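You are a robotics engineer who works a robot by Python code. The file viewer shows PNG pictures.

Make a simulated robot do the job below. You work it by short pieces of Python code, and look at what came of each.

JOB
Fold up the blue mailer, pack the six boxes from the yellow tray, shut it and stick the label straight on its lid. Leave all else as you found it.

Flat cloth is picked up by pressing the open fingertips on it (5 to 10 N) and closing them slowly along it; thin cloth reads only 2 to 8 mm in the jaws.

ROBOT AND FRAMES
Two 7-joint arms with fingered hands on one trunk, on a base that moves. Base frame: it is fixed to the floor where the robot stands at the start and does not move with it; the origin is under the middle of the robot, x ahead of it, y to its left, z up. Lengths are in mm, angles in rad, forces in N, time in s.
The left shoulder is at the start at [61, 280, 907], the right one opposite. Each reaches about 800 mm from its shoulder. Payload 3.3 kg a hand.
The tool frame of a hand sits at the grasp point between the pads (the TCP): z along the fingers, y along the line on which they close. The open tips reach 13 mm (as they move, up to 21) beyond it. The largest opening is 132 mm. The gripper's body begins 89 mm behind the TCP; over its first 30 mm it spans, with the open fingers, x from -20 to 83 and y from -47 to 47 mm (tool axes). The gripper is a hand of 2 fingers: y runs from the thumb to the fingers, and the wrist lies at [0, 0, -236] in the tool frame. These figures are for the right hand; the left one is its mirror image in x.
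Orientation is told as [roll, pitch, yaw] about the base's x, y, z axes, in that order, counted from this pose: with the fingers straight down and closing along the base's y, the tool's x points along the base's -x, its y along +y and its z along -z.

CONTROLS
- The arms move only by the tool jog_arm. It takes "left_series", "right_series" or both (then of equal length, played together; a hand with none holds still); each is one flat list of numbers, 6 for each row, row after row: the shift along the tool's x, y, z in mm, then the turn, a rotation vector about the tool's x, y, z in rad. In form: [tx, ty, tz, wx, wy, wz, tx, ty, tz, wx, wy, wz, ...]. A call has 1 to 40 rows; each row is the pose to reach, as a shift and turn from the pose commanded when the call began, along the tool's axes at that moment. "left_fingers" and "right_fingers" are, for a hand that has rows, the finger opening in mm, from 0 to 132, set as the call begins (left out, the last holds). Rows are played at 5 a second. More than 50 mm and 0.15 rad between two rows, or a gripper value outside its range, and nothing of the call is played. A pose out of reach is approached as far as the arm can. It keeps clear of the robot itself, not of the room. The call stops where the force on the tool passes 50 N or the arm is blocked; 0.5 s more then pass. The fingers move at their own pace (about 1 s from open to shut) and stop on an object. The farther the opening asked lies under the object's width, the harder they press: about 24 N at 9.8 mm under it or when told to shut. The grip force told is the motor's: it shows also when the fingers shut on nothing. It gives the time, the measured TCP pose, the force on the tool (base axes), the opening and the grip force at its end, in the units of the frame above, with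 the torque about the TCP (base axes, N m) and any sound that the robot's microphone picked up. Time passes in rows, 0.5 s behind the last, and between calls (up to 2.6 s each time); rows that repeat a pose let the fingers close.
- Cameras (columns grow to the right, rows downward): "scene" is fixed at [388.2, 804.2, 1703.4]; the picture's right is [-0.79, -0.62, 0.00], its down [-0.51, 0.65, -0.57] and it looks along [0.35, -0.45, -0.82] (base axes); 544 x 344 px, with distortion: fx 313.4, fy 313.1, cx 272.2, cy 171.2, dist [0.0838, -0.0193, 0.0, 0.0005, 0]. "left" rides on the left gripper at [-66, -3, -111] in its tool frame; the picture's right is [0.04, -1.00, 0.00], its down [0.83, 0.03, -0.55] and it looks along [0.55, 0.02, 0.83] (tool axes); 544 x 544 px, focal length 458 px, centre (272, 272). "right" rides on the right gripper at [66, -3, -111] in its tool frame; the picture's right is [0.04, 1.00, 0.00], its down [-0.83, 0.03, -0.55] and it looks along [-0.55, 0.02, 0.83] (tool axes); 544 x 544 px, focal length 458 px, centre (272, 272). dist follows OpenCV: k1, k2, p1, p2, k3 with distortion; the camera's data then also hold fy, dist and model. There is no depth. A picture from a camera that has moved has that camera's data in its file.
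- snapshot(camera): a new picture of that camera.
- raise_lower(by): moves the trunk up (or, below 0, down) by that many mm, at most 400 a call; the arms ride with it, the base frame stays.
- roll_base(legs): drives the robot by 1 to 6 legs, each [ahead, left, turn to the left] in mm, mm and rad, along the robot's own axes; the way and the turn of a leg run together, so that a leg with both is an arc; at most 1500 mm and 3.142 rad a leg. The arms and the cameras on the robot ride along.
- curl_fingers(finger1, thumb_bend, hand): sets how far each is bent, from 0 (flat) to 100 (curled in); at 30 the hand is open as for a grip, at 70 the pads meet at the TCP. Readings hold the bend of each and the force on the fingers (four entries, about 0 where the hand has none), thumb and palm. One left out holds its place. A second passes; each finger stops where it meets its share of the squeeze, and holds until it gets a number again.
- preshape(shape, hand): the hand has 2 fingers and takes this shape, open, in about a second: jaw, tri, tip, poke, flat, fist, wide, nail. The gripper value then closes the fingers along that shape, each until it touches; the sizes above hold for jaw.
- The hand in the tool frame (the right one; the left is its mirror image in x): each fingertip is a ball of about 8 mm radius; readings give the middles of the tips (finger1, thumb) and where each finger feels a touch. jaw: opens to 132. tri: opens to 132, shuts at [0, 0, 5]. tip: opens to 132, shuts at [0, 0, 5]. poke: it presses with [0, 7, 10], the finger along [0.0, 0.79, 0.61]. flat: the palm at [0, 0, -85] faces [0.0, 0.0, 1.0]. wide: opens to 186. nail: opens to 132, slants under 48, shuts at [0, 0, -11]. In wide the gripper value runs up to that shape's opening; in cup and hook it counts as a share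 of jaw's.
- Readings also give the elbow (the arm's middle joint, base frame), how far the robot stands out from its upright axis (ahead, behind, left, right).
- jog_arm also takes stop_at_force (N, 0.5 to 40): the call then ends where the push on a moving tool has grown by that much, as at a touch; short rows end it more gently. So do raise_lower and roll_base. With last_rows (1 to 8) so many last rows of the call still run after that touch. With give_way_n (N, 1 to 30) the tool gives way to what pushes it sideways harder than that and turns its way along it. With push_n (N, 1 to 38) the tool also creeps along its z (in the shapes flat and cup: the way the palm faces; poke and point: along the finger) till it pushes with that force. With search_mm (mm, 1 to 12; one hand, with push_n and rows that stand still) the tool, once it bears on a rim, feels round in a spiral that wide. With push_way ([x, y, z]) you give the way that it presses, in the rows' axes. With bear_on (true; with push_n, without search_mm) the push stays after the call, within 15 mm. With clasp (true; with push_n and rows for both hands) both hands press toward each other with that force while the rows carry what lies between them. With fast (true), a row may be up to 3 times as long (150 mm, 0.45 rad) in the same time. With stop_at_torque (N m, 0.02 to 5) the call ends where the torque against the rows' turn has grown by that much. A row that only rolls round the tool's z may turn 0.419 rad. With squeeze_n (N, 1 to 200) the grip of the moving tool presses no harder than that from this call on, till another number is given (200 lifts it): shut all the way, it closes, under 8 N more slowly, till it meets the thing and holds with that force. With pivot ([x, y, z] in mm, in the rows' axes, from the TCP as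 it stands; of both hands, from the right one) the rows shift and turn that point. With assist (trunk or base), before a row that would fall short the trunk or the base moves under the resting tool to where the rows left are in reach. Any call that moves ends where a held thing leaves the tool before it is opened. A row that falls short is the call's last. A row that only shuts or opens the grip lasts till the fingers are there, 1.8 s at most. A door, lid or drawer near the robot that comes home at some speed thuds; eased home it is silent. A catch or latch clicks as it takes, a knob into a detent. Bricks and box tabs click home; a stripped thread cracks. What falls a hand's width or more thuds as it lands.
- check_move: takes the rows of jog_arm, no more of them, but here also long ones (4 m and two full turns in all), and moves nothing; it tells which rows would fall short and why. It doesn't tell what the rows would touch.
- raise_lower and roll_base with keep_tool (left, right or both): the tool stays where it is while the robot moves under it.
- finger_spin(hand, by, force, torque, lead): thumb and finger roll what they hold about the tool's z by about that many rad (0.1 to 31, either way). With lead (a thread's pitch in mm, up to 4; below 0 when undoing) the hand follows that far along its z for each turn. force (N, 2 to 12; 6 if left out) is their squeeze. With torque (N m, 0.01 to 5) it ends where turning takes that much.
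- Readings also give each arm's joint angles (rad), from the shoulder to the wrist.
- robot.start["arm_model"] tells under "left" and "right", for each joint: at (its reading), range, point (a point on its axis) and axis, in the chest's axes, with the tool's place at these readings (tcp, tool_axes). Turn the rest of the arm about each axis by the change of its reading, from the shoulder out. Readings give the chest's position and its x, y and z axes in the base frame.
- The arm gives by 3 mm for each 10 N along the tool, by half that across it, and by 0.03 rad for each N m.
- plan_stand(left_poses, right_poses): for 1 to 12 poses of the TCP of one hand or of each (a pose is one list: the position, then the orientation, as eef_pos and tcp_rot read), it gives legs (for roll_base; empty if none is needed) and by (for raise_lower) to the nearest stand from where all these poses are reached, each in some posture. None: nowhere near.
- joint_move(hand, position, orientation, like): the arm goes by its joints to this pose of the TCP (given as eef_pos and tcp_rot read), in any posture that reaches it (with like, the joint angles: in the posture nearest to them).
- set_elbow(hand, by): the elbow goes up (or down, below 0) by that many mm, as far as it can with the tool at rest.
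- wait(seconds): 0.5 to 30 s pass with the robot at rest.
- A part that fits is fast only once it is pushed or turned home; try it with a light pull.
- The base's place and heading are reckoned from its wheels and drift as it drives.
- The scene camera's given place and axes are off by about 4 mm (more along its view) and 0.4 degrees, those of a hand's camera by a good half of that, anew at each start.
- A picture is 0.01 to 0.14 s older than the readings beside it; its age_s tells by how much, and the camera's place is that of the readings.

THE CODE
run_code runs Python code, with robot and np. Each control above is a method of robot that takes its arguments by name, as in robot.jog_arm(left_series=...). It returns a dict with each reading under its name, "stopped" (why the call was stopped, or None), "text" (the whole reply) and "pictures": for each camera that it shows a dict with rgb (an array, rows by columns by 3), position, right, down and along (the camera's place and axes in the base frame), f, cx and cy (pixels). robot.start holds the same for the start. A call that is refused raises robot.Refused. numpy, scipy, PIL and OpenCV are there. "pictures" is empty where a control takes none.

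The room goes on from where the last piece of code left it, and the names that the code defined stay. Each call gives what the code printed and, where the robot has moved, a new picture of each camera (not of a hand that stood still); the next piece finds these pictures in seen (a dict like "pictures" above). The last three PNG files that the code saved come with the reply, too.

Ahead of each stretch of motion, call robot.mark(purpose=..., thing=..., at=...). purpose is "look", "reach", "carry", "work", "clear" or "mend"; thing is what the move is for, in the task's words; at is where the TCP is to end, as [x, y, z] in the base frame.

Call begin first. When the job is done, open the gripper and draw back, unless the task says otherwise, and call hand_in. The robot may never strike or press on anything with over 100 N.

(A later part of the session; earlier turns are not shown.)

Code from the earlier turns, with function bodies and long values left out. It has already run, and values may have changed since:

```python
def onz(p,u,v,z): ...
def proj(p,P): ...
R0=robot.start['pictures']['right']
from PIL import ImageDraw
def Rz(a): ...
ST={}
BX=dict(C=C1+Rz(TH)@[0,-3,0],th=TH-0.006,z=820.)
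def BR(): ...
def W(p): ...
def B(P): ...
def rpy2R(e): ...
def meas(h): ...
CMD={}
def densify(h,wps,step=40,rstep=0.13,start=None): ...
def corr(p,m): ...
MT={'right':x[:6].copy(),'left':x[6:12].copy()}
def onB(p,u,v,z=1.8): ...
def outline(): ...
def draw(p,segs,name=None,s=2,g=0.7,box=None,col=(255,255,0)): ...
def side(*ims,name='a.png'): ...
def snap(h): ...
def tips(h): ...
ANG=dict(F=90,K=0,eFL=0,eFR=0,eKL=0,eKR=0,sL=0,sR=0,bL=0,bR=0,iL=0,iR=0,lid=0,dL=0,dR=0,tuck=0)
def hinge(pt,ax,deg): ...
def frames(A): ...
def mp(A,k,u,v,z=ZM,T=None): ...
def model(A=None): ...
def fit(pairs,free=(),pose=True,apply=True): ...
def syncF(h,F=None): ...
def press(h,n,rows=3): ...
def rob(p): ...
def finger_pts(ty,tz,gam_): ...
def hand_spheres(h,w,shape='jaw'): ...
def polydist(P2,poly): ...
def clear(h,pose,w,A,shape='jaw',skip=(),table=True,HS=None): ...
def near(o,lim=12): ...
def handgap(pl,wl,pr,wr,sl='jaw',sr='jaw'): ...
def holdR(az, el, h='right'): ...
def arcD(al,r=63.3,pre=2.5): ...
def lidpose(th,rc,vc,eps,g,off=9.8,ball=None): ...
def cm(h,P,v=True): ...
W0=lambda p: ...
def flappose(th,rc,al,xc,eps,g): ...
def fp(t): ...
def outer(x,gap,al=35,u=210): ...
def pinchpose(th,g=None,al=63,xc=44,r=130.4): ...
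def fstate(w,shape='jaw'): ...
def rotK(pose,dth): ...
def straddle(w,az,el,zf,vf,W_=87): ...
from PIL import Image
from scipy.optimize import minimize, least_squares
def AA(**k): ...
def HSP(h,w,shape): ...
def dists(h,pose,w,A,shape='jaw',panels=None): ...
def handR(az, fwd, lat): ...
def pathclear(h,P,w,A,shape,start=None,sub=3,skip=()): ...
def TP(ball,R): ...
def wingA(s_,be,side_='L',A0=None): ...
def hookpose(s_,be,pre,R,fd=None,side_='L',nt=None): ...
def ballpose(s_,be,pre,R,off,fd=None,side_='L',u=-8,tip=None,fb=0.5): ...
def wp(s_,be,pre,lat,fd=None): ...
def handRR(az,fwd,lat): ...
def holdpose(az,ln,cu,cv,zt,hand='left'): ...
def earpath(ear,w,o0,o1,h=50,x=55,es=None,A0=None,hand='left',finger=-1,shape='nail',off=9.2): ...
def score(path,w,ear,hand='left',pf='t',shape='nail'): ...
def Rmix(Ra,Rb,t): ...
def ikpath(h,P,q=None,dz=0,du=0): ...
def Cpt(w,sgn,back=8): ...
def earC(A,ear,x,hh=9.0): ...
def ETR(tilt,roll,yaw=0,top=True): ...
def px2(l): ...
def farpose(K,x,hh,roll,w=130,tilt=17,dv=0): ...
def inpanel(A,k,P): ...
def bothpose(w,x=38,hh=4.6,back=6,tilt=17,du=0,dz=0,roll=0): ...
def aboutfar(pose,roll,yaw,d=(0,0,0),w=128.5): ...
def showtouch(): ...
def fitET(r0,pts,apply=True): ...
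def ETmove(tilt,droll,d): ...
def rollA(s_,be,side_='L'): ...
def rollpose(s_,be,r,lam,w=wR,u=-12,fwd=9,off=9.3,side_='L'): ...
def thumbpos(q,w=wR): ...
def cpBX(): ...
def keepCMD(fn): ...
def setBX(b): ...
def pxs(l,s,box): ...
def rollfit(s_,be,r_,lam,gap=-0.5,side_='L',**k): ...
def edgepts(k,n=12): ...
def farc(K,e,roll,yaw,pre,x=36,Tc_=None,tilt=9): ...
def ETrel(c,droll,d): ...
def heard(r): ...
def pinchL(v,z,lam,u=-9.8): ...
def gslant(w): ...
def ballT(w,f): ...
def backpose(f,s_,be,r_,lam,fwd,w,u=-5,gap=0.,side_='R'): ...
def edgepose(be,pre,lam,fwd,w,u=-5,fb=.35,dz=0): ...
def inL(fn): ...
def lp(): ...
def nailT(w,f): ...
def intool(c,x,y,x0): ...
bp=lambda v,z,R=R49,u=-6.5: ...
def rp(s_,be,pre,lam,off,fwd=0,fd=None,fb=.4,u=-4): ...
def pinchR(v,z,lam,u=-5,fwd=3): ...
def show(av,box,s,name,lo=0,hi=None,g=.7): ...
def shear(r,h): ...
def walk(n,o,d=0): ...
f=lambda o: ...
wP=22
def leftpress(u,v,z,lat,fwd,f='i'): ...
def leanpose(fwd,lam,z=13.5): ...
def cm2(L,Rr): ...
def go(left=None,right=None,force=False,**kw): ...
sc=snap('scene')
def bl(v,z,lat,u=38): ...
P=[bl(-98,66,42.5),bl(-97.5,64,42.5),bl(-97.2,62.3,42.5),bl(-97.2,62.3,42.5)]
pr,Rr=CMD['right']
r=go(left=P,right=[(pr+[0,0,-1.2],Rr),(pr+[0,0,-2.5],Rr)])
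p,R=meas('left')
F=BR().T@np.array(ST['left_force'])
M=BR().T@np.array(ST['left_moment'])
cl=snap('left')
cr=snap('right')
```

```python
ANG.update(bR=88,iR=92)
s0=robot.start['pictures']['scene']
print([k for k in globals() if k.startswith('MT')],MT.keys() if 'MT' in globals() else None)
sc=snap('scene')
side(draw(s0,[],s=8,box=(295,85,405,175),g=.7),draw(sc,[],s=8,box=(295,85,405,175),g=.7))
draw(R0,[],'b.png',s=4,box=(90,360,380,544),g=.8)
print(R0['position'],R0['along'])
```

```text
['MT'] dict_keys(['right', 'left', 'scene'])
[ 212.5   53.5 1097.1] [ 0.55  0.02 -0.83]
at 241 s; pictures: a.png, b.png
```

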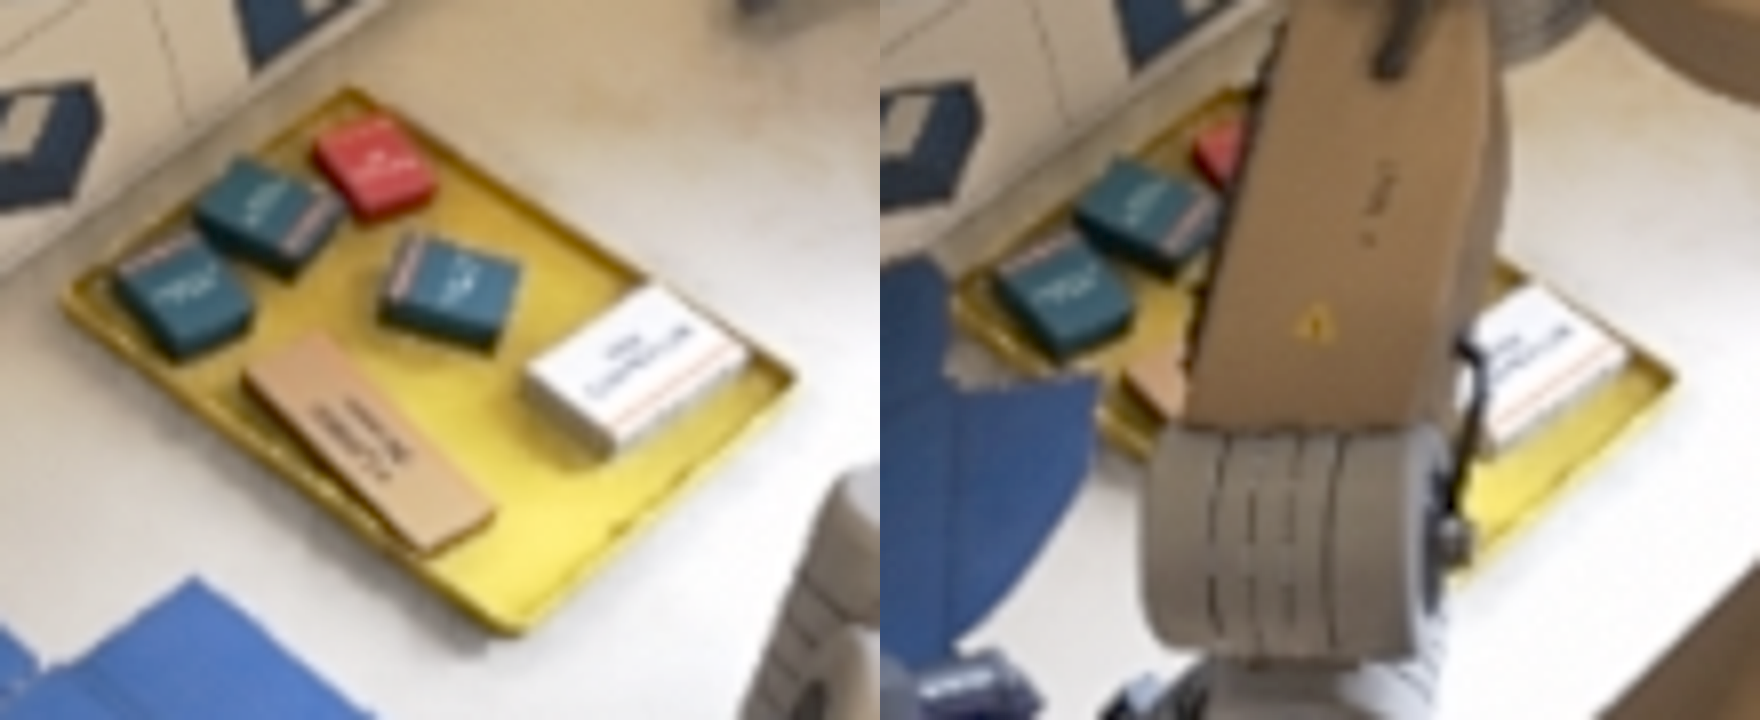

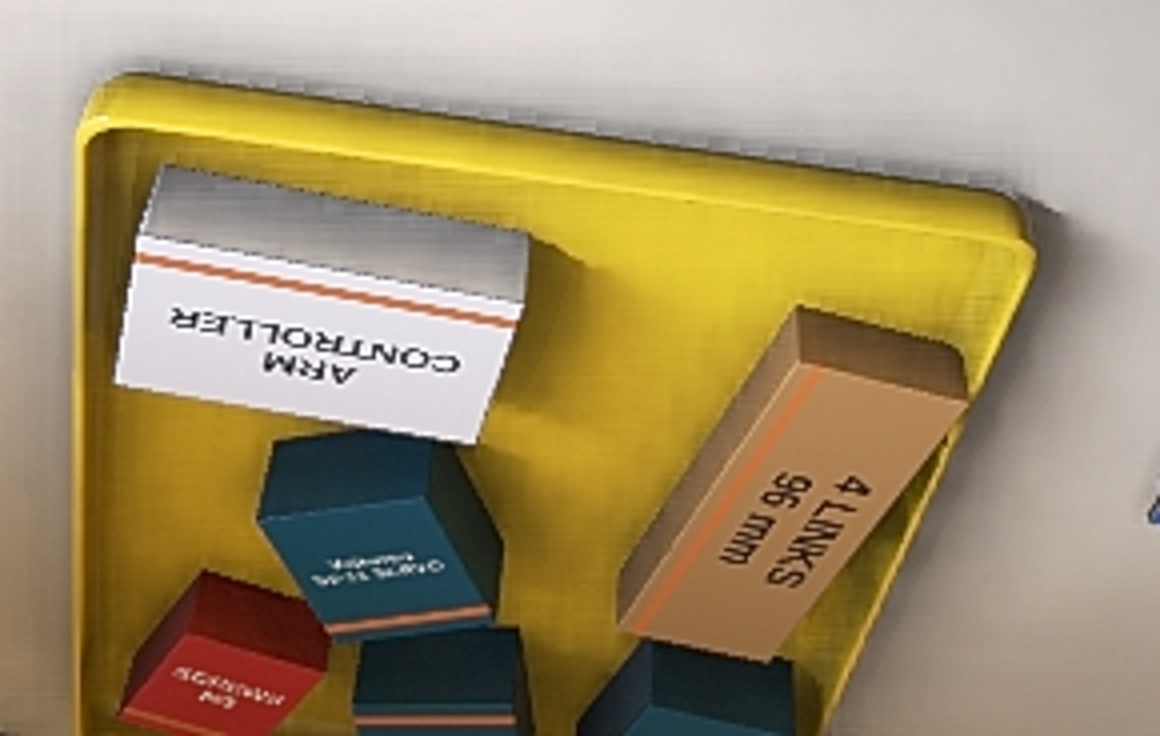

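```python
s0c=corr(s0,MT['scene']); R0c=corr(R0,MT['right']) if 'corrected' not in R0 else R0
print(R0c['position'],s0c['position'])
ZT=821.7+2
def cub(b):
    R=Rz(b['yaw']); c=np.array([b['x'],b['y'],0.])
    return np.array([c+R@[sx*b['L']/2,sy*b['W']/2,0]+[0,0,b.get('z0',ZT)+t*b['h']] for t in(1,0) for sx,sy in((-1,1),(-1,-1),(1,-1),(1,1))])
# corner order: near-left, near-right, far-right, far-left (top 0-3, bottom 4-7)
S8=lambda X,Y:(295+(X+.5)/8-.5,85+(Y+.5)/8-.5); R4=lambda X,Y:(90+(X+.5)/4-.5,360+(Y+.5)/4-.5)
OBS={'white':[(s0c,S8(615,440),0),(s0c,S8(750,350),1),(s0c,S8(652,283),2),(s0c,S8(522,372),3),(R0c,R4(523,302),0),(R0c,R4(138,234),1),(R0c,R4(116,383),2),(R0c,R4(475,443),3),(R0c,R4(530,233),4),(R0c,R4(163,165),5)],
'brown':[(s0c,S8(420,550),0),(s0c,S8(494,510),1),(s0c,S8(318,325),2),(s0c,S8(243,368),3),(R0c,R4(968,403),0),(R0c,R4(800,360),1),(R0c,R4(618,627),2),(R0c,R4(768,661),3),(R0c,R4(798,305),5),(R0c,R4(620,570),6)],
'teal1':[(s0c,S8(500,335),0),(s0c,S8(522,265),1),(s0c,S8(405,232),2),(s0c,S8(383,298),3),(R0c,R4(425,496),0),(R0c,R4(260,520),1),(R0c,R4(333,645),2),(R0c,R4(498,622),3),(R0c,R4(273,443),5),(R0c,R4(502,545),7)],
'red':[(s0c,S8(367,208),0),(s0c,S8(438,178),1),(s0c,S8(383,110),2),(s0c,S8(312,140),3),(R0c,R4(327,672),0),(R0c,R4(188,640),1),(R0c,R4(118,717),2),(R0c,R4(203,568),5),(R0c,R4(135,648),6)],
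'teal2':[(s0c,S8(297,262),0),(s0c,S8(345,205),1),(s0c,S8(242,158),2),(s0c,S8(197,208),3),(R0c,R4(515,700),0),(R0c,R4(355,703),1),(R0c,R4(520,627),4)],
'teal3':[(s0c,S8(178,342),0),(s0c,S8(253,300),1),(s0c,S8(187,230),2),(s0c,S8(113,268),3),(R0c,R4(652,703),1),(R0c,R4(795,727),0),(R0c,R4(790,660),4)]}
KEYS=['x','y','yaw','L','W','h']
def fitcub(obs,b0=None,fix={}):
    if b0 is None:
        c=np.mean([onz(c,*p,ZT+25) for c,p,i in obs[:4]],0); b0=dict(x=c[0],y=c[1],yaw=0,L=60,W=50,h=25)
    b0={**b0,**fix}; ks=[k for k in KEYS if k not in fix]
    def f(x):
        C=cub({**b0,**dict(zip(ks,x))}); return np.concatenate([proj(c,C[i])[0]-p for c,p,i in obs])
    s=least_squares(f,[b0[k] for k in ks],x_scale=[.02 if k=='yaw' else 1 for k in ks]); b={**b0,**dict(zip(ks,s.x.tolist()))}
    return b,float(np.sqrt(np.mean(s.fun**2)))
BOXES={}
for n,o in OBS.items():
    BOXES[n],e=fitcub(o); b=BOXES[n]; print(n,{k:round(v,2) for k,v in b.items()},'rms %.2f'%e,'in box frame',B([b['x'],b['y'],0])[:2],'yaw %.0f'%np.degrees(b['yaw']-BX['th']))
TRAY=np.array([onz(s0c,*S8(*p),821.7+15) for p in((510,630),(798,378),(345,88),(60,298))]); print(TRAY,B(TRAY))
def cubsegs(b):
    C=B(cub(b)); return [C[[0,1,2,3,0]],C[[4,5,6,7,4]]]+[C[[i,i+4]] for i in range(4)]
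segs=sum([cubsegs(b) for b in BOXES.values()],[])+[B(TRAY)[[0,1,2,3,0]]]
side(draw(s0c,segs,s=8,box=(295,85,405,175),g=.7),draw(R0c,segs,s=3,box=(90,360,380,544),g=.8))
```

```text
[ 215.65   53.5  1096.25] [ 393.84  800.73 1696.24]
white {'x': 573.27, 'y': -24.56, 'yaw': -0.23, 'L': 52.3, 'W': 82.86, 'h': 20.47} rms 0.92 in box frame [ 116.77 -435.25] yaw 8
brown {'x': 644.48, 'y': 83.55, 'yaw': -0.34, 'L': 122.22, 'W': 42.08, 'h': 16.77} rms 0.83 in box frame [ 143.67 -308.63] yaw 2
teal1 {'x': 662.18, 'y': -15.85, 'yaw': 0.27, 'L': 56.6, 'W': 43.14, 'h': 22.18} rms 1.03 in box frame [ 196.39 -394.74] yaw 37
red {'x': 729.83, 'y': -63.48, 'yaw': -0.5, 'L': 50.03, 'W': 38.65, 'h': 19.78} rms 1.03 in box frame [ 276.75 -414.43] yaw -7
teal2 {'x': 749.98, 'y': -5.7, 'yaw': -0.02, 'L': 52.49, 'W': 42.32, 'h': 22.53} rms 0.88 in box frame [ 274.45 -353.29] yaw 20
teal3 {'x': 754.59, 'y': 61.16, 'yaw': -0.41, 'L': 55.3, 'W': 42.46, 'h': 21.69} rms 1.07 in box frame [ 254.37 -289.34] yaw -2
[[ 541.58  129.81  836.7 ]
 [ 509.59  -71.86  836.7 ]
 [ 768.18 -111.63  836.7 ]
 [ 799.05   89.33  836.7 ]] [[  30.99 -303.05   15.  ]
 [  74.7  -502.51   15.  ]
 [ 330.   -445.3    15.  ]
 [ 285.51 -246.91   15.  ]]
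at 241 s; pictures: a.png
```

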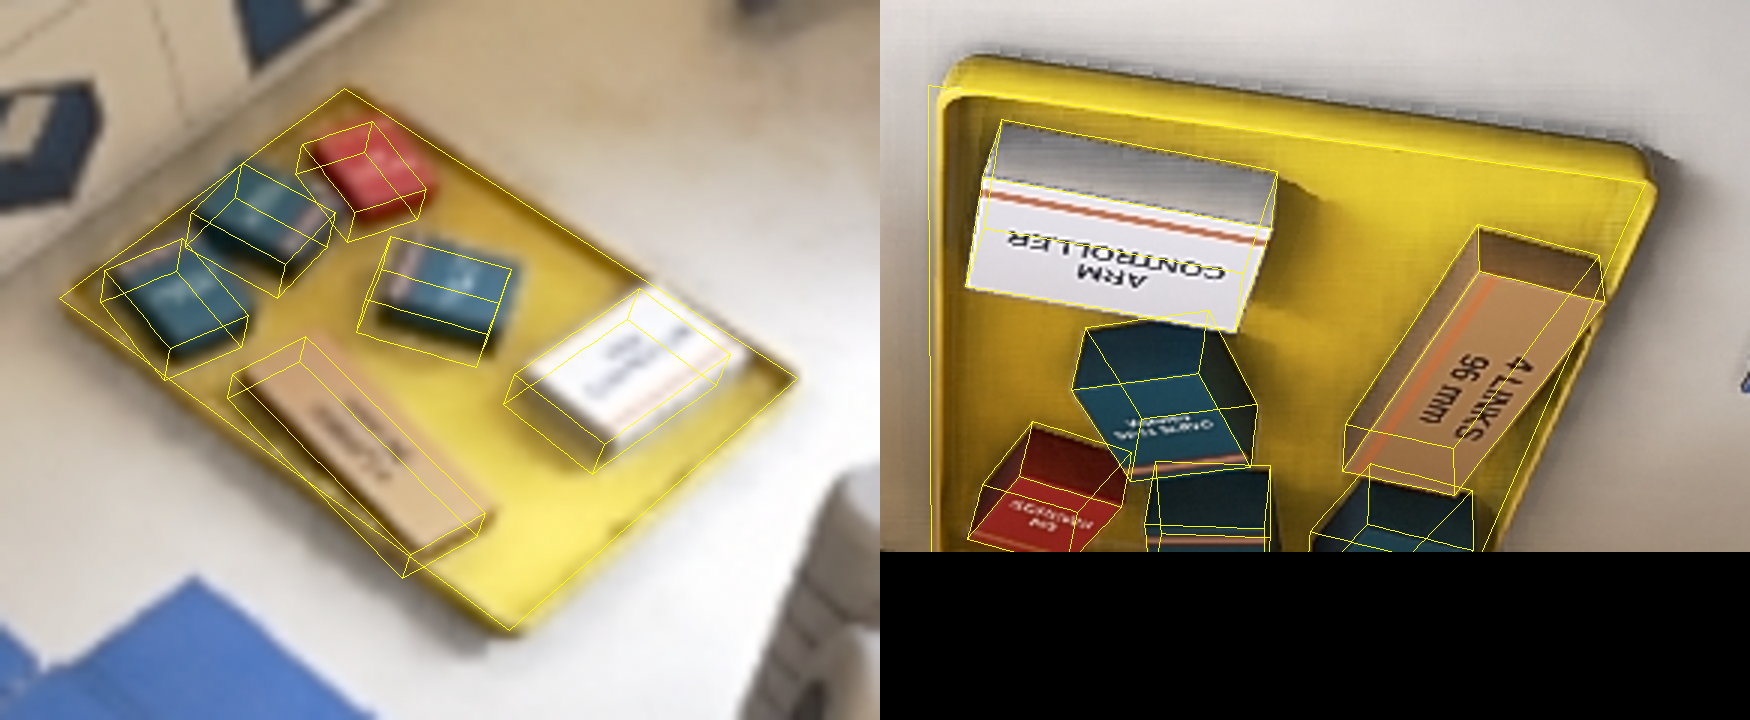

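```python
pl,Rl=CMD['left']; pr,Rr=CMD['right']
RLp=handR(0,9,-8)
PL=densify('left',[bl(-101,76,42.5),bl(-99,95,42),(np.array([15,-10,128.]),Rmix(Rl,RLp,.2)),(np.array([-15,110,135.]),Rmix(Rl,RLp,.7)),(np.array([-25,220,130.]),RLp)],step=48)
Rv=handRR(-20,-4,0)
PR=[(pr+[0,0,1],Rr)]+densify('right',[(pr+[0,0,30],Rr),(pr+[0,-2,88],Rmix(Rr,handRR(0,0,0),.5)),(np.array([5,-175,112.]),handRR(0,-2,0)),(np.array([75,-365,125.]),Rv)],step=48,start=(pr+[0,0,1],Rr))
print(len(PL),len(PR)); n=max(len(PL),len(PR))
print(pathclear('left',PL[2:],30,ANG,'jaw',start=PL[1]),pathclear('right',PR[4:],64,ANG,'jaw',start=PR[3]),pathclear('right',PR[:4],64,ANG,'jaw',skip=('base','table')))
print([handgap(PL[min(i,len(PL)-1)],wP,PR[min(i,len(PR)-1)],64)[0] for i in range(n)])
print(ikpath('right',PR)[:2],ikpath('left',PL)[:2]); cm2(PL,PR)
print(Rv)
```

```text
10 11
(19.3, ('lid', 'lamp', 0)) (18.7, ('iR', 'ftip', 0)) (15.8, ('F', 'cam', 0))
[20.5, 22.9, 20.3, 16.5, 76.0, 144.9, 222.9, 296.9, 370.1, 443.8, 484.2]
(0.16, 0.0) (0.23, 0.0)
check both: every row is in reach
left fingertips at the last pose, as now bent (base frame): [[669.0, 614.0, 952.0], [687.0, 655.0, 947.0]]
right fingertips at the last pose, as now bent (base frame): [[556.0, 60.0, 938.0], [555.0, 39.0, 936.0]]
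[[-0.94 -0.34 -0.07]
 [-0.34  0.94  0.  ]
 [ 0.07  0.02 -1.  ]]
at 241 s; pictures: scene
```

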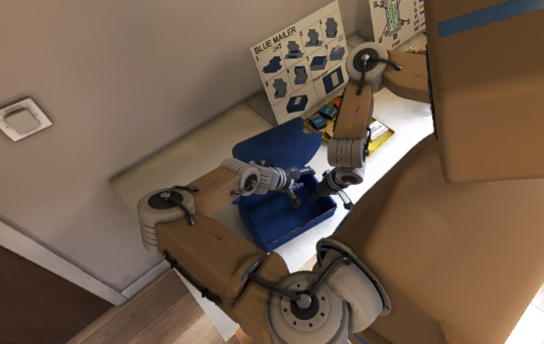

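```python
robot.mark(purpose='reach',thing='white ARM CONTROLLER box in the yellow tray',at=W([117,-435,18]).tolist())
r=go(left=PL,right=PR,rf=68,squeeze_n=15)
print(heard(r))
cr=snap('right'); sc=snap('scene'); T1=cr; SC1=sc
draw(cr,segs,'a.png',s=2,g=.8)
draw(sc,model(),'s.png',s=7,box=(215,100,365,260),g=.55)
```

```text
!! right off target by [-3.91 -5.6  -8.3 ]
left  p [-24.69 219.27 135.1 ] z [0.16, -0.13, -0.98] y [-0.02, -0.99, 0.13] F [0.17 0.93 0.1 ] w 21.6 g 0.0 ff [0.0, 0.0, 0.1, 0.0, 0.1, 0.0]
      q [1.94, 0.82, -2.14, 2.32, -1.01, -0.13, 1.2] tips [[-0.7, 17.6, 4.2], [0.6, -19.7, 5.4]] jaw [64.0, 64.0]
right p [  71.09 -370.6   116.7 ] z [-0.07, 0.04, -1.0] y [-0.34, 0.94, 0.06] F [0.39 0.37 0.  ] w 67.3 g 0.0 ff [0.0, 0.0, 0.0, 0.0, 0.0, 0.0]
      q [1.89, 1.01, -2.12, 2.15, -1.23, 0.06, 0.94] tips [[0.0, 41.8, 4.4], [-0.2, -42.0, 5.2]] jaw [50.0, 50.0]
t 244.6 stopped None ["left joints allow a turn about the tool's z of: [4.189, -1.745]", "right joints allow a turn about the tool's z of: [2.094, -3.84]"]
[]
at 245 s; pictures: scene, right, left, a.png, s.png
```

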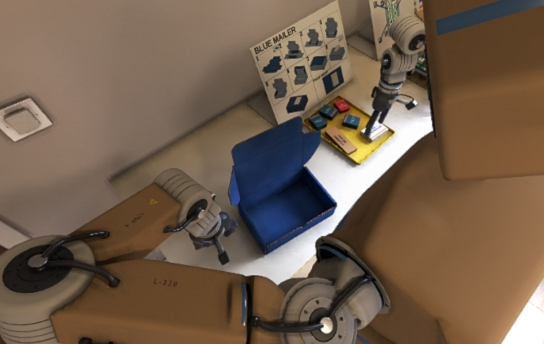

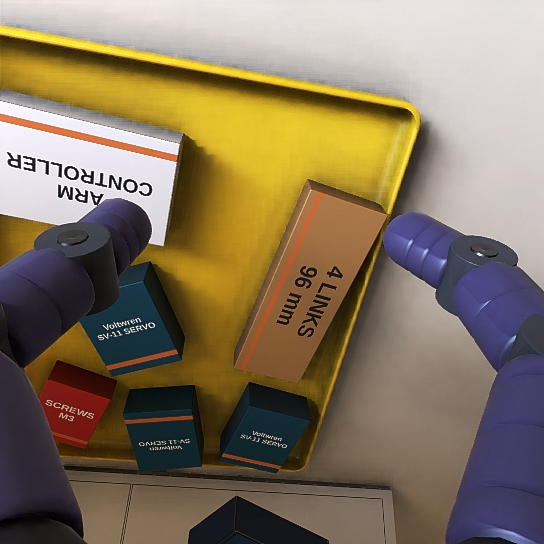

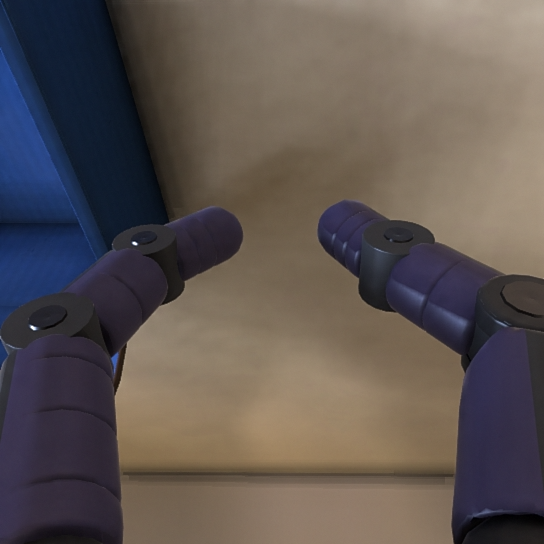

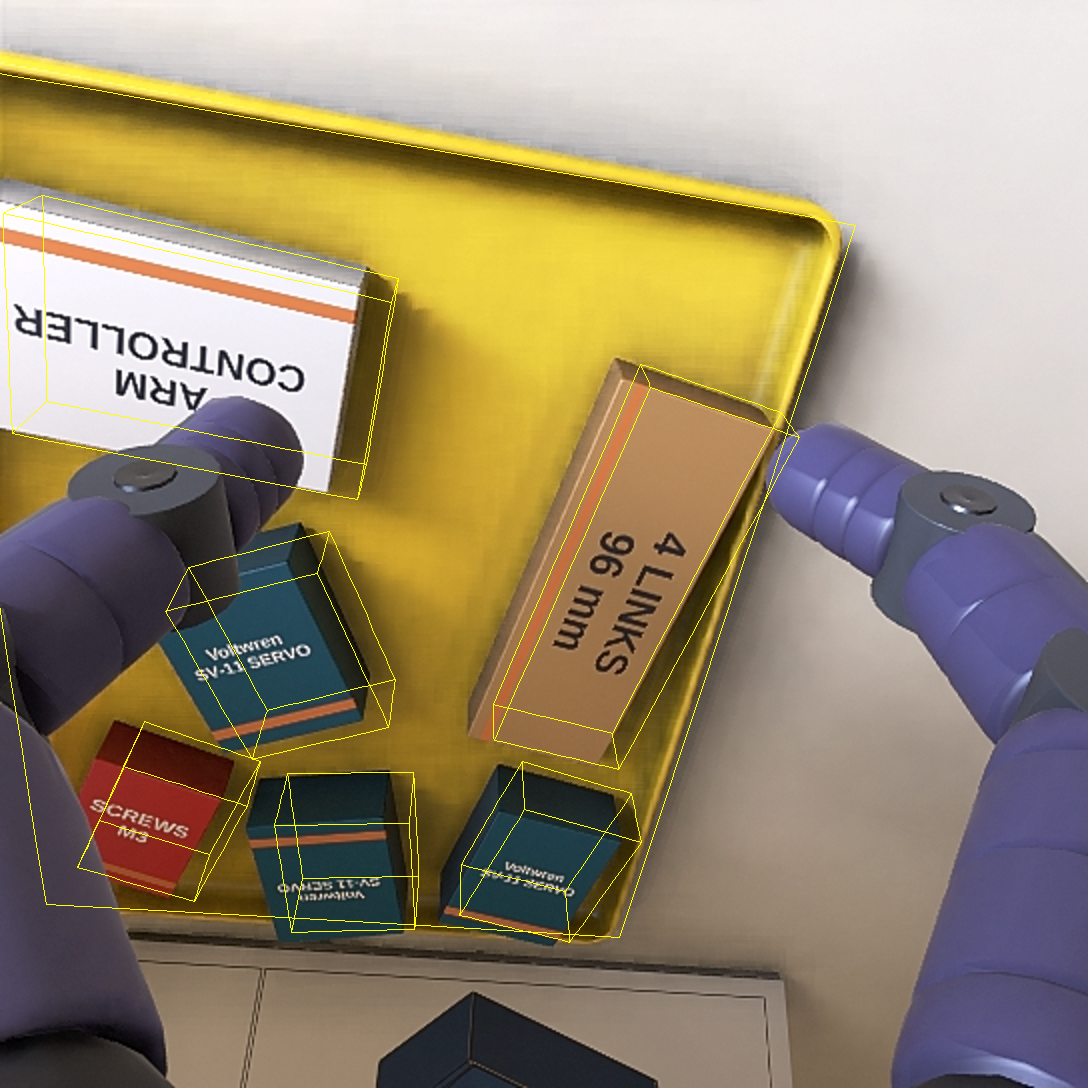

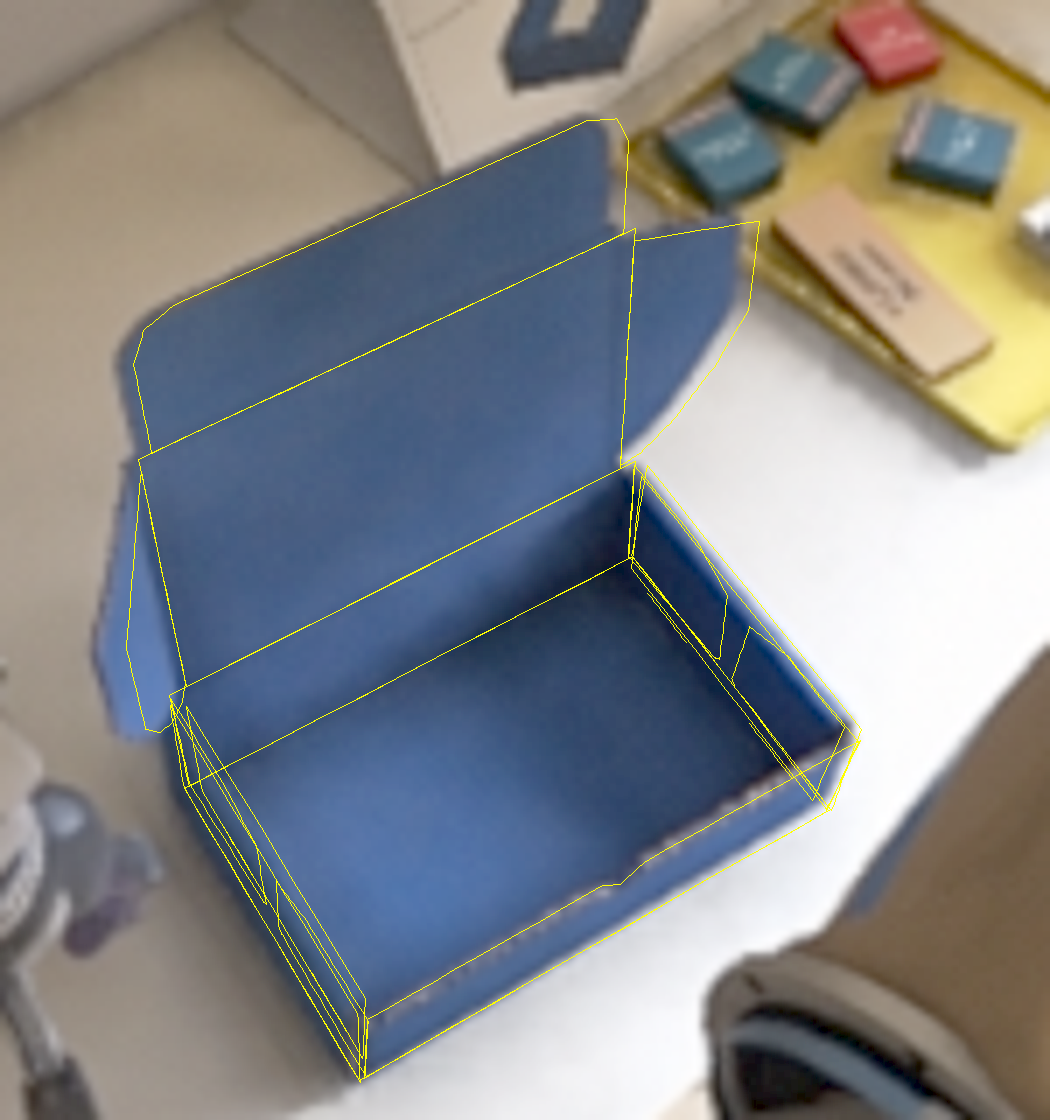

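```python
pw=np.array(ST['right_eef_pos']); Rw=rpy2R(ST['right_tcp_rot']); print(pw+Rw@[66,-3,-111],robot.snapshot(camera='right')['pictures']['right']['position'],T1['position'])
def grid(p,box,s,name=None,g=.7,step=20):
    im=draw(p,[],s=s,box=box,g=g); d=ImageDraw.Draw(im)
    for x in range(-(-box[0]//step)*step,box[2],step): X=(x+.5-box[0])*s; d.line([(X,0),(X,6)],fill=(255,0,0)); d.text((X+2,6),str(x),fill=(255,0,0))
    for y in range(-(-box[1]//step)*step,box[3],step): Y=(y+.5-box[1])*s; d.line([(0,Y),(6,Y)],fill=(255,0,0)); d.text((8,Y-4),str(y),fill=(255,0,0))
    if name: im.save(name)
    return im
grid(T1,(30,330,340,490),5,'a.png',g=.6)
grid(T1,(0,70,430,390),3,'b.png',g=.7)
```

```text
[ 494.17   44.36 1052.45] [ 494.3   43.8 1054.8] [ 497.4    43.78 1053.78]
at 245 s; pictures: a.png, b.png
```

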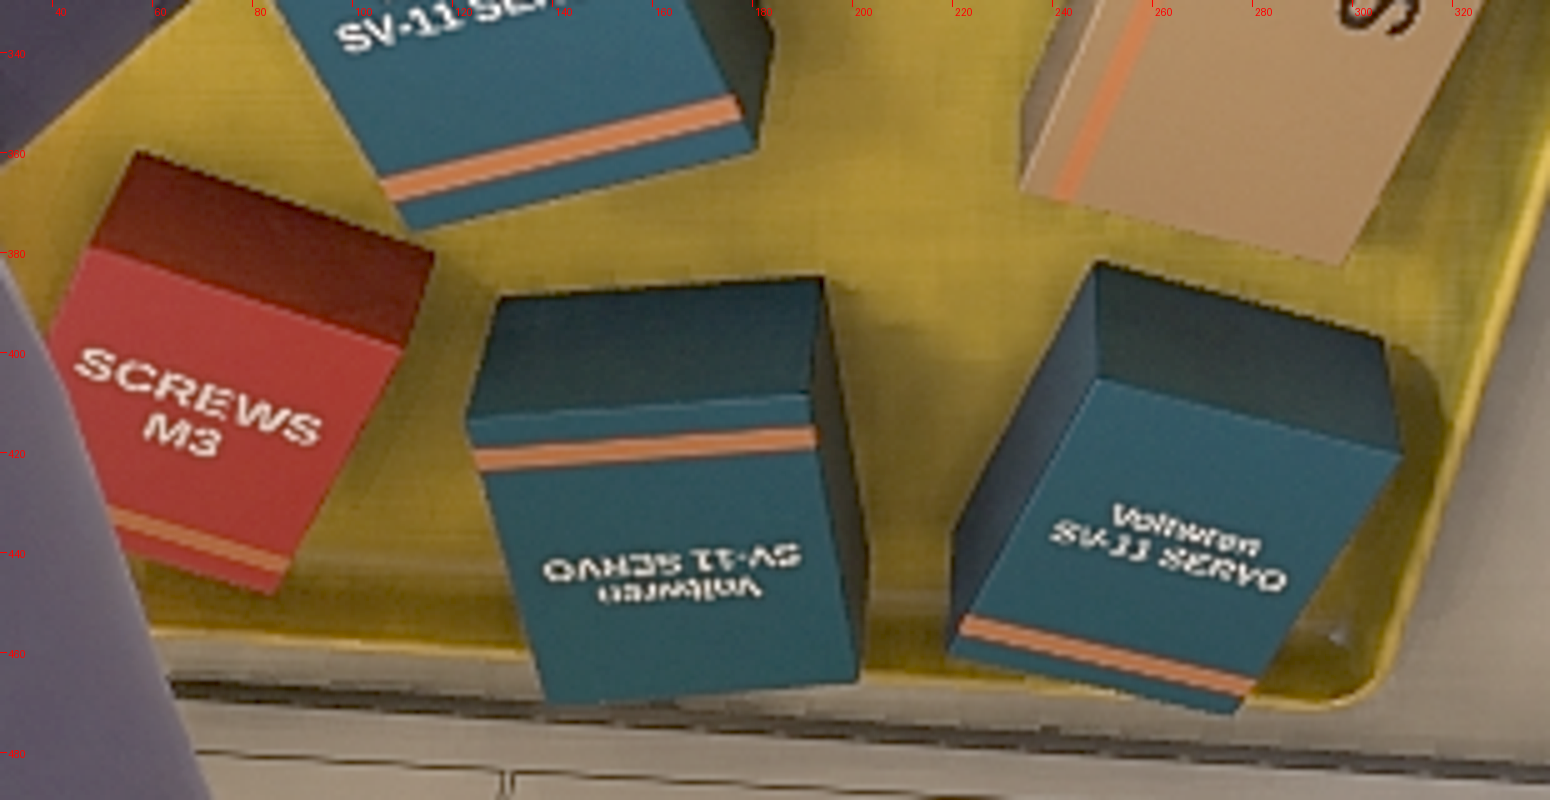

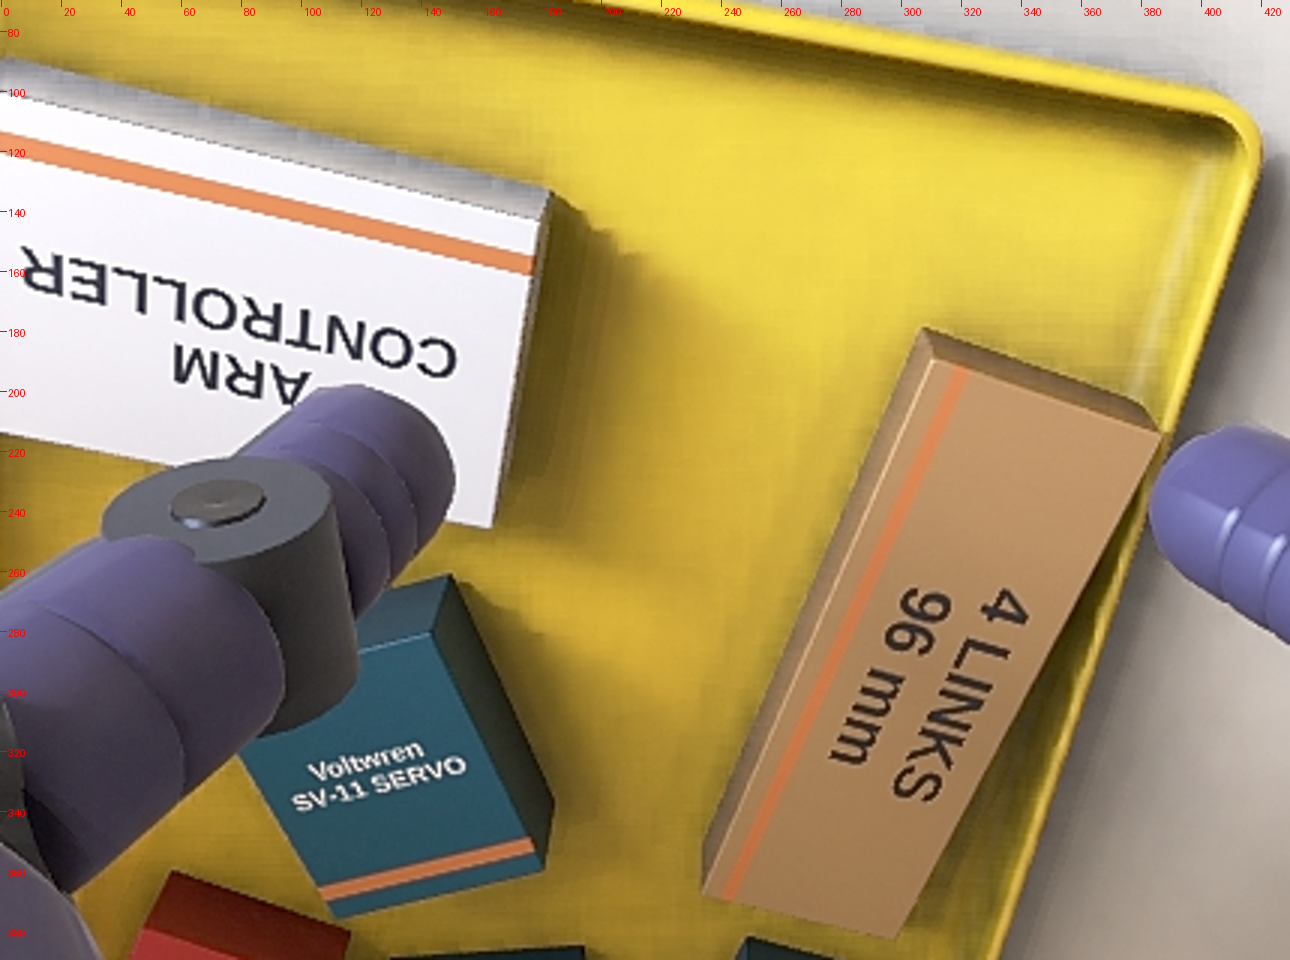

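```python
A5=lambda X,Y:(30+(X+.5)/5-.5,330+(Y+.5)/5-.5); B3=lambda X,Y:((X+.5)/3-.5,70+(Y+.5)/3-.5)
O1={'white':[(B3(541,219),0),(B3(492,528),3),(B3(553,190),4)],
'brown':[(B3(1162,433),0),(B3(932,358),1),(A5(1020,189),2),(A5(1340,266),3),(B3(922,325),5),(A5(1021,112),6)],
'teal1':[(B3(432,630),0),(A5(414,232),2),(A5(758,149),3),(B3(451,574),4),(A5(776,38),7)],
'red':[(A5(402,350),0),(A5(90,246),1),(A5(273,595),3),(A5(436,254),4),(A5(136,150),5)],
'teal2':[(A5(809,394),0),(A5(466,414),1),(A5(549,705),2),(A5(859,681),3),(A5(824,275),4),(A5(498,296),5),(A5(869,556),7)],
'teal3':[(A5(1401,455),0),(A5(1098,378),1),(A5(949,652),2),(A5(1236,716),3),(A5(1384,336),4),(A5(1095,260),5),(A5(953,531),6)]}
# rim (top centre line) points: side index 0 near,1 right,2 far,3 left
RIM1=[(B3(640,3),0),(B3(900,48),0),(B3(1150,90),0),((5,30),0),(B3(1230,240),3),(B3(1090,660),3),(A5(1500,330),3),(A5(1412,590),3),(A5(200,637),2),(A5(480,655),2),(A5(910,683),2)]
RIM0=[(R4(200,130),0),(R4(600,184),0),(R4(950,230),0),(R4(1005,310),3),(R4(900,572),3),(R4(840,700),3),(R4(80,250),1),(R4(78,450),1),(R4(77,700),1)]
names=list(BOXES); 
def shiftcam(c,o):
    q=dict(c); Rr_=Rz(o[3]); ctr=np.array([650,0,0.]); q['position']=Rr_@(np.array(c['position'])-ctr)+ctr+o[:3]
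    for k in('right','down','along'): q[k]=Rr_@np.array(c[k])
    return q
def unpack(x):
    bs={}; 
    for i,n in enumerate(names): bs[n]=dict(zip(KEYS,x[6*i:6*i+6]))
    return bs,x[36:40],x[40:44],x[44:50]
def res(x):
    bs,o0,os_,t=unpack(x); c0=shiftcam(R0c,o0); cs=shiftcam(s0c,os_); out=[]
    for n in names:
        C=cub(bs[n])
        for p,i in O1[n]: out+=list(proj(T1,C[i])[0]-p)
        for c,p,i in OBS[n]: out+=list((proj(c0 if c is R0c else cs,C[i])[0]-p)*(1 if c is R0c else .7))
    for k in('L','W','h'): out+=[(bs['teal1'][k]-bs['teal2'][k])*3,(bs['teal1'][k]-bs['teal3'][k])*3]
    for cam,pts in((T1,RIM1),(c0,RIM0)):
        for p,sd_ in pts:
            q=Rz(-t[2])@(onz(cam,*p,821.7+t[5])-[t[0],t[1],0]); out.append([q[0]+t[3]/2,q[1]+t[4]/2,q[0]-t[3]/2,q[1]-t[4]/2][sd_]*1.5)
    out+=[o0[2]*.5,os_[2]*.2,o0[3]*30,os_[3]*30]
    return np.array(out)
x0=np.r_[np.concatenate([[BOXES[n][k] for k in KEYS] for n in names]),np.zeros(8),[655,5,-.16,262,204,15]]
s=least_squares(res,x0); bs,o0,os_,TR=unpack(s.x); print('rms',np.sqrt(np.mean(s.fun**2)),o0,os_,TR)
BOXES={n:{k:float(v) for k,v in b.items()} for n,b in bs.items()}
for n,b in BOXES.items(): print(n,{k:round(v,2) for k,v in b.items()},'in box frame',B([b['x'],b['y'],0])[:2],'yaw %.0f'%np.degrees(b['yaw']-BX['th']))
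TRAY=np.array([Rz(TR[2])@[sx*TR[3]/2,sy*TR[4]/2,0]+[TR[0],TR[1],821.7+TR[5]] for sx,sy in((-1,1),(-1,-1),(1,-1),(1,1))])
def traysegs(ns=None): return sum([cubsegs(b) for n,b in BOXES.items() if ns is None or n in ns],[])+[B(TRAY)[[0,1,2,3,0]]]
draw(T1,traysegs(),'a.png',s=2,g=.8)
def topview(extra=[],name='b.png',lim=(0,360,-530,-220),k=3):
    im=Image.new('RGB',((lim[3]-lim[2])*k,(lim[1]-lim[0])*k),'white'); d=ImageDraw.Draw(im); f=lambda p:((lim[3]-p[1])*k,(lim[1]-p[0])*k)
    d.line([f(p) for p in B(TRAY)[[0,1,2,3,0]]],fill=(200,170,0),width=3*k)
    for n,b in BOXES.items():
        C=B(cub(b)); d.polygon([f(p) for p in C[:4]],outline='black'); d.text(f(C.mean(0)),n,fill='black')
    for p,r_ in extra: x,y=f(p); d.ellipse([x-r_*k,y-r_*k,x+r_*k,y+r_*k],outline='red')
    for u in range(lim[0],lim[1],50): d.text((0,f((u,0))[1]),str(u),fill='blue')
    for v in range(-(-lim[2]//50)*50,lim[3],50): d.text((f((0,v))[0],0),str(v),fill='blue')
    im.save(name)
topview()
```

```text
rms 0.4591389459132648 [-5.93 -7.69  1.06 -0.01] [0.42 0.48 0.8  0.  ] [656.2    4.19  -0.16 269.2  208.5   12.81]
white {'x': 570.74, 'y': -32.2, 'yaw': -0.24, 'L': 54.09, 'W': 83.57, 'h': 18.74} in box frame [ 117.19 -443.29] yaw 8
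brown {'x': 643.41, 'y': 76.34, 'yaw': -0.34, 'L': 123.92, 'W': 43.06, 'h': 15.09} in box frame [ 145.31 -315.73] yaw 2
teal1 {'x': 659.69, 'y': -23.81, 'yaw': 0.26, 'L': 57.65, 'W': 43.46, 'h': 20.75} in box frame [ 196.97 -403.05] yaw 36
red {'x': 729.02, 'y': -72.57, 'yaw': -0.51, 'L': 50.79, 'W': 39.56, 'h': 17.68} in box frame [ 279.3  -423.19] yaw -8
teal2 {'x': 752.51, 'y': -12.63, 'yaw': 0.05, 'L': 57.65, 'W': 43.47, 'h': 20.76} in box frame [ 279.33 -358.81] yaw 24
teal3 {'x': 756.43, 'y': 54.06, 'yaw': -0.38, 'L': 57.63, 'W': 43.41, 'h': 20.68} in box frame [ 258.67 -295.29] yaw -0
at 245 s; pictures: a.png, b.png
```

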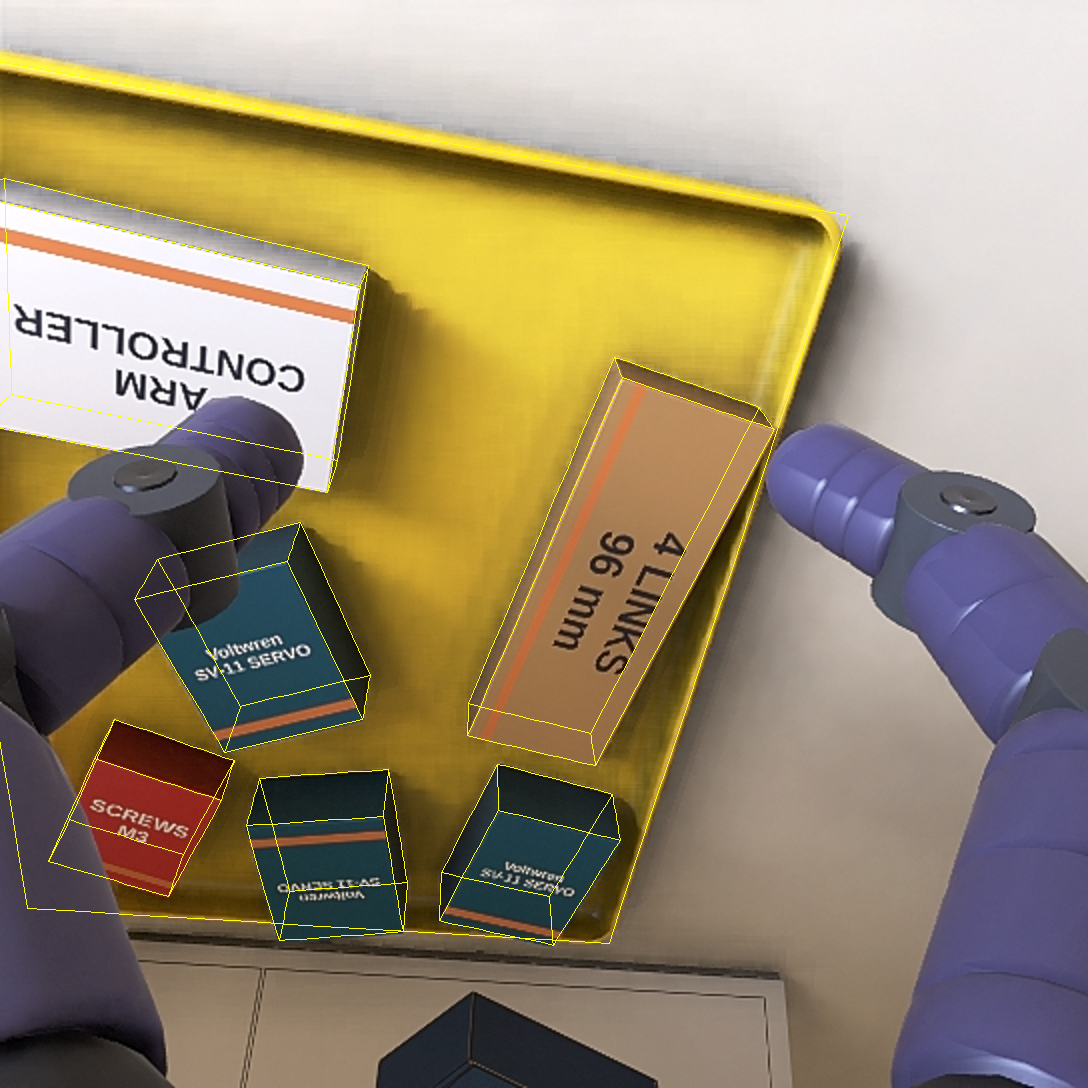

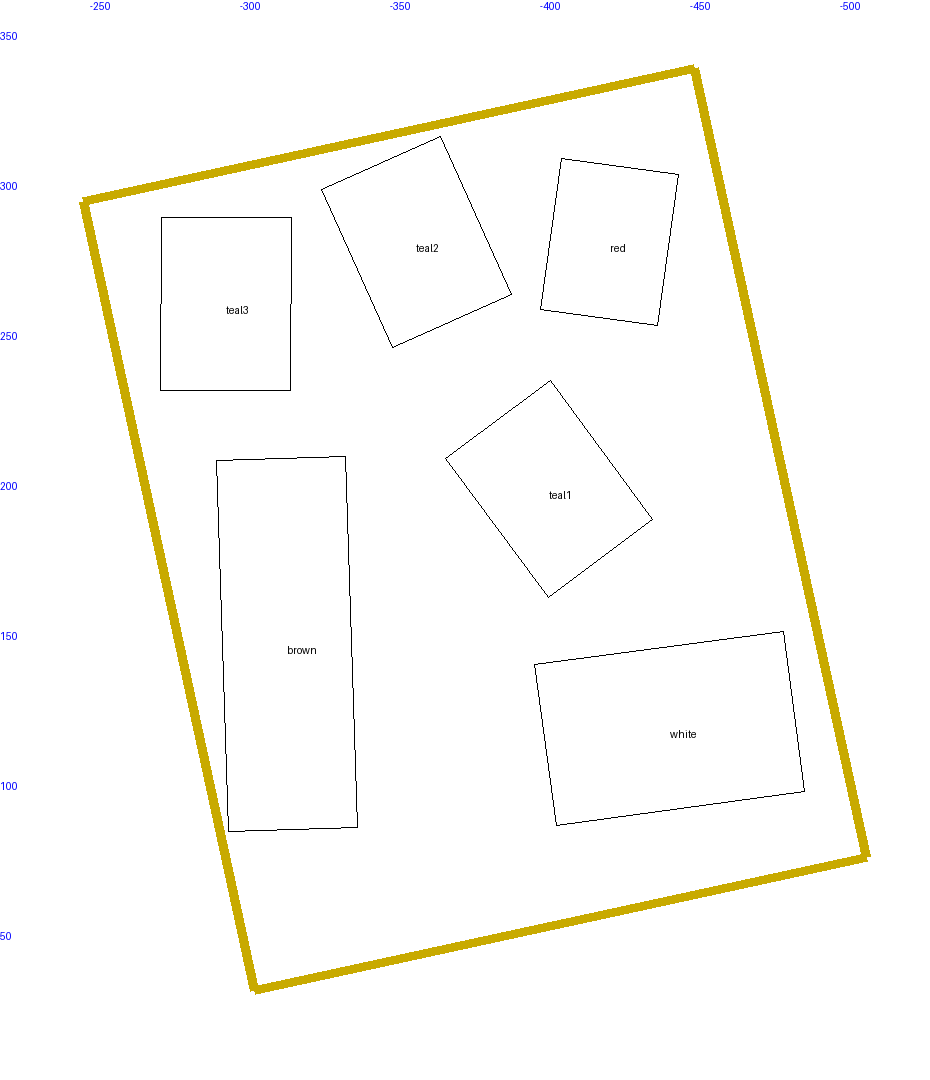

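```python
FW=6
def Rg(psi,fwd=FW): return Rz(psi)@handRR(0,fwd,0)
ZB=dict(brown=13.6,white=14.8,teal1=15.5,teal2=15.5,teal3=15.5,red=14.6)
OFF=dict(brown=24,white=0,teal1=0,teal2=3,teal3=3,red=-4)
def boxpsi(n): return BOXES[n]['yaw']-BX['th']+(np.pi/2 if n=='white' else 0)
def gw(n): return BOXES[n]['L' if n=='white' else 'W']
def pickpose(n,dz=0,dy=0):
    b=BOXES[n]; psi=boxpsi(n); R=Rg(psi); c=B([b['x'],b['y'],821.7])+Rz(psi)@[OFF[n],dy,0]+[0,0,ZB[n]+dz]
    return (c-R@[0,0,5.],R)
PLACE=dict(brown=(4,35,1.8),teal1=(35,-33,1.8),teal3=(-27,-33,1.8),teal2=(33,35,16.9),red=(-25,35,16.9),white=(4,-33,22.5))
def placepose(n,dz=0):
    u,v,z=PLACE[n]; R=Rg(0); c=np.array([u+OFF[n],v,z+ZB[n]-2+dz]); return (c-R@[0,0,5.],R)
def carry(n):
    q0=pickpose(n); q1=placepose(n); Rt=Rg(0,-2); zt=112
    w=[(q0[0]+[0,0,12],q0[1],12),(q0[0]+[0,0,40],q0[1]),(np.array([70,-262,92.]),Rmix(q0[1],Rt,.75)),(np.array([8,-190,zt]),Rt),(np.array([0,-110,zt+2]),Rmix(Rt,q1[1],.5)),(np.array([q1[0][0]-3,q1[0][1]-10,zt-4]),q1[1]),(q1[0]+[0,0,50],q1[1]),(q1[0]+[0,0,12],q1[1]),(q1[0]+[0,0,3],q1[1]),(q1[0]+[0,0,-.8],q1[1])]
    return densify('right',w,step=48,rstep=.14,start=q0)
ANG.update(dL=50)
for n in PLACE:
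    q=pickpose(n); P=densify('right',[pickpose(n,30),q]); m,e,Q=ikpath('right',P)
    C=carry(n); m2,e2,_=ikpath('right',C,Q[-1])
    print(n,q[0],'pick',m,e,'carry',len(C),m2,e2,pathclear('right',C,gw(n),ANG,'jaw',start=q,skip=('base','table')),near(clear('right',placepose(n),gw(n)+8,ANG,skip=('base','table')),14))
    cm('right',P+C,True)
print(ST['chest position'],ST['trunk travel left (down, up)'])
```

```text
brown [ 168.77 -314.97   18.57] pick 0.23 0.0 carry 17 0.0 5.5 (16.8, ('iL', 'fprox', 16)) {'table': (5.4, 'ftip')}
check right : right hand would fall short: row 18, 19, 20, 21, 22 (row 18: the arm would meet the robot's body; short by 22.0 mm and 0.017 rad; no clear posture reaches the last pose from here; it does with the base 71.0 mm ahead and 71.0 to the left; it does with the tool turned by [0.244, 0.105, 0.017] rad about the base axes; with assist the robot looks for a place from which the rows are in reach)
teal1 [ 196.55 -403.36   20.47] pick 0.22 0.0 carry 18 0.16 0.0 (18.7, ('iR', 'tprox', 16)) {'table': (7.3, 'ftip')}
check right : every row is in reach
teal3 [ 261.15 -295.3    20.47] pick 0.22 0.0 carry 18 0.08 0.0 (18.7, ('iR', 'tprox', 16)) {'table': (7.3, 'ftip')}
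check right : every row is in reach
teal2 [ 281.59 -357.8    20.47] pick 0.22 0.0 carry 19 0.0 5.4 (17.1, ('iL', 'fprox', 18)) {}
check right : right hand would fall short: row 22, 23, 24, 25, 26 (row 22: the arm would meet the robot's body; short by 21.0 mm and 0.017 rad; no clear posture reaches the last pose from here; it does with the base 71.0 mm ahead and 71.0 to the left; it does with the tool turned by [0.244, 0.105, 0.017] rad about the base axes; with assist the robot looks for a place from which the rows are in reach)
red [ 274.82 -422.58   19.57] pick 0.21 0.0 carry 20 0.0 10.8 (17.9, ('iL', 'fprox', 19)) {}
check right : right hand would fall short: row 23, 24, 25, 26, 27 (row 23: the arm would meet the robot's body; short by 42.0 mm and 0.017 rad; no clear posture reaches the last pose from here; it does with the base 0.0 mm ahead and 100.0 to the left; it does with the tool turned by [0.244, 0.105, 0.017] rad about the base axes; with assist the robot looks for a place from which the rows are in reach)
white [ 117.26 -443.81   19.77] pick 0.19 0.0 carry 24 0.12 0.0 (18.2, ('iR', 'tprox', 23)) {}
check right : every row is in reach
[331.6, 444.0, 1271.2] [-551.0, 210.0]
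at 245 s; pictures: scene
```

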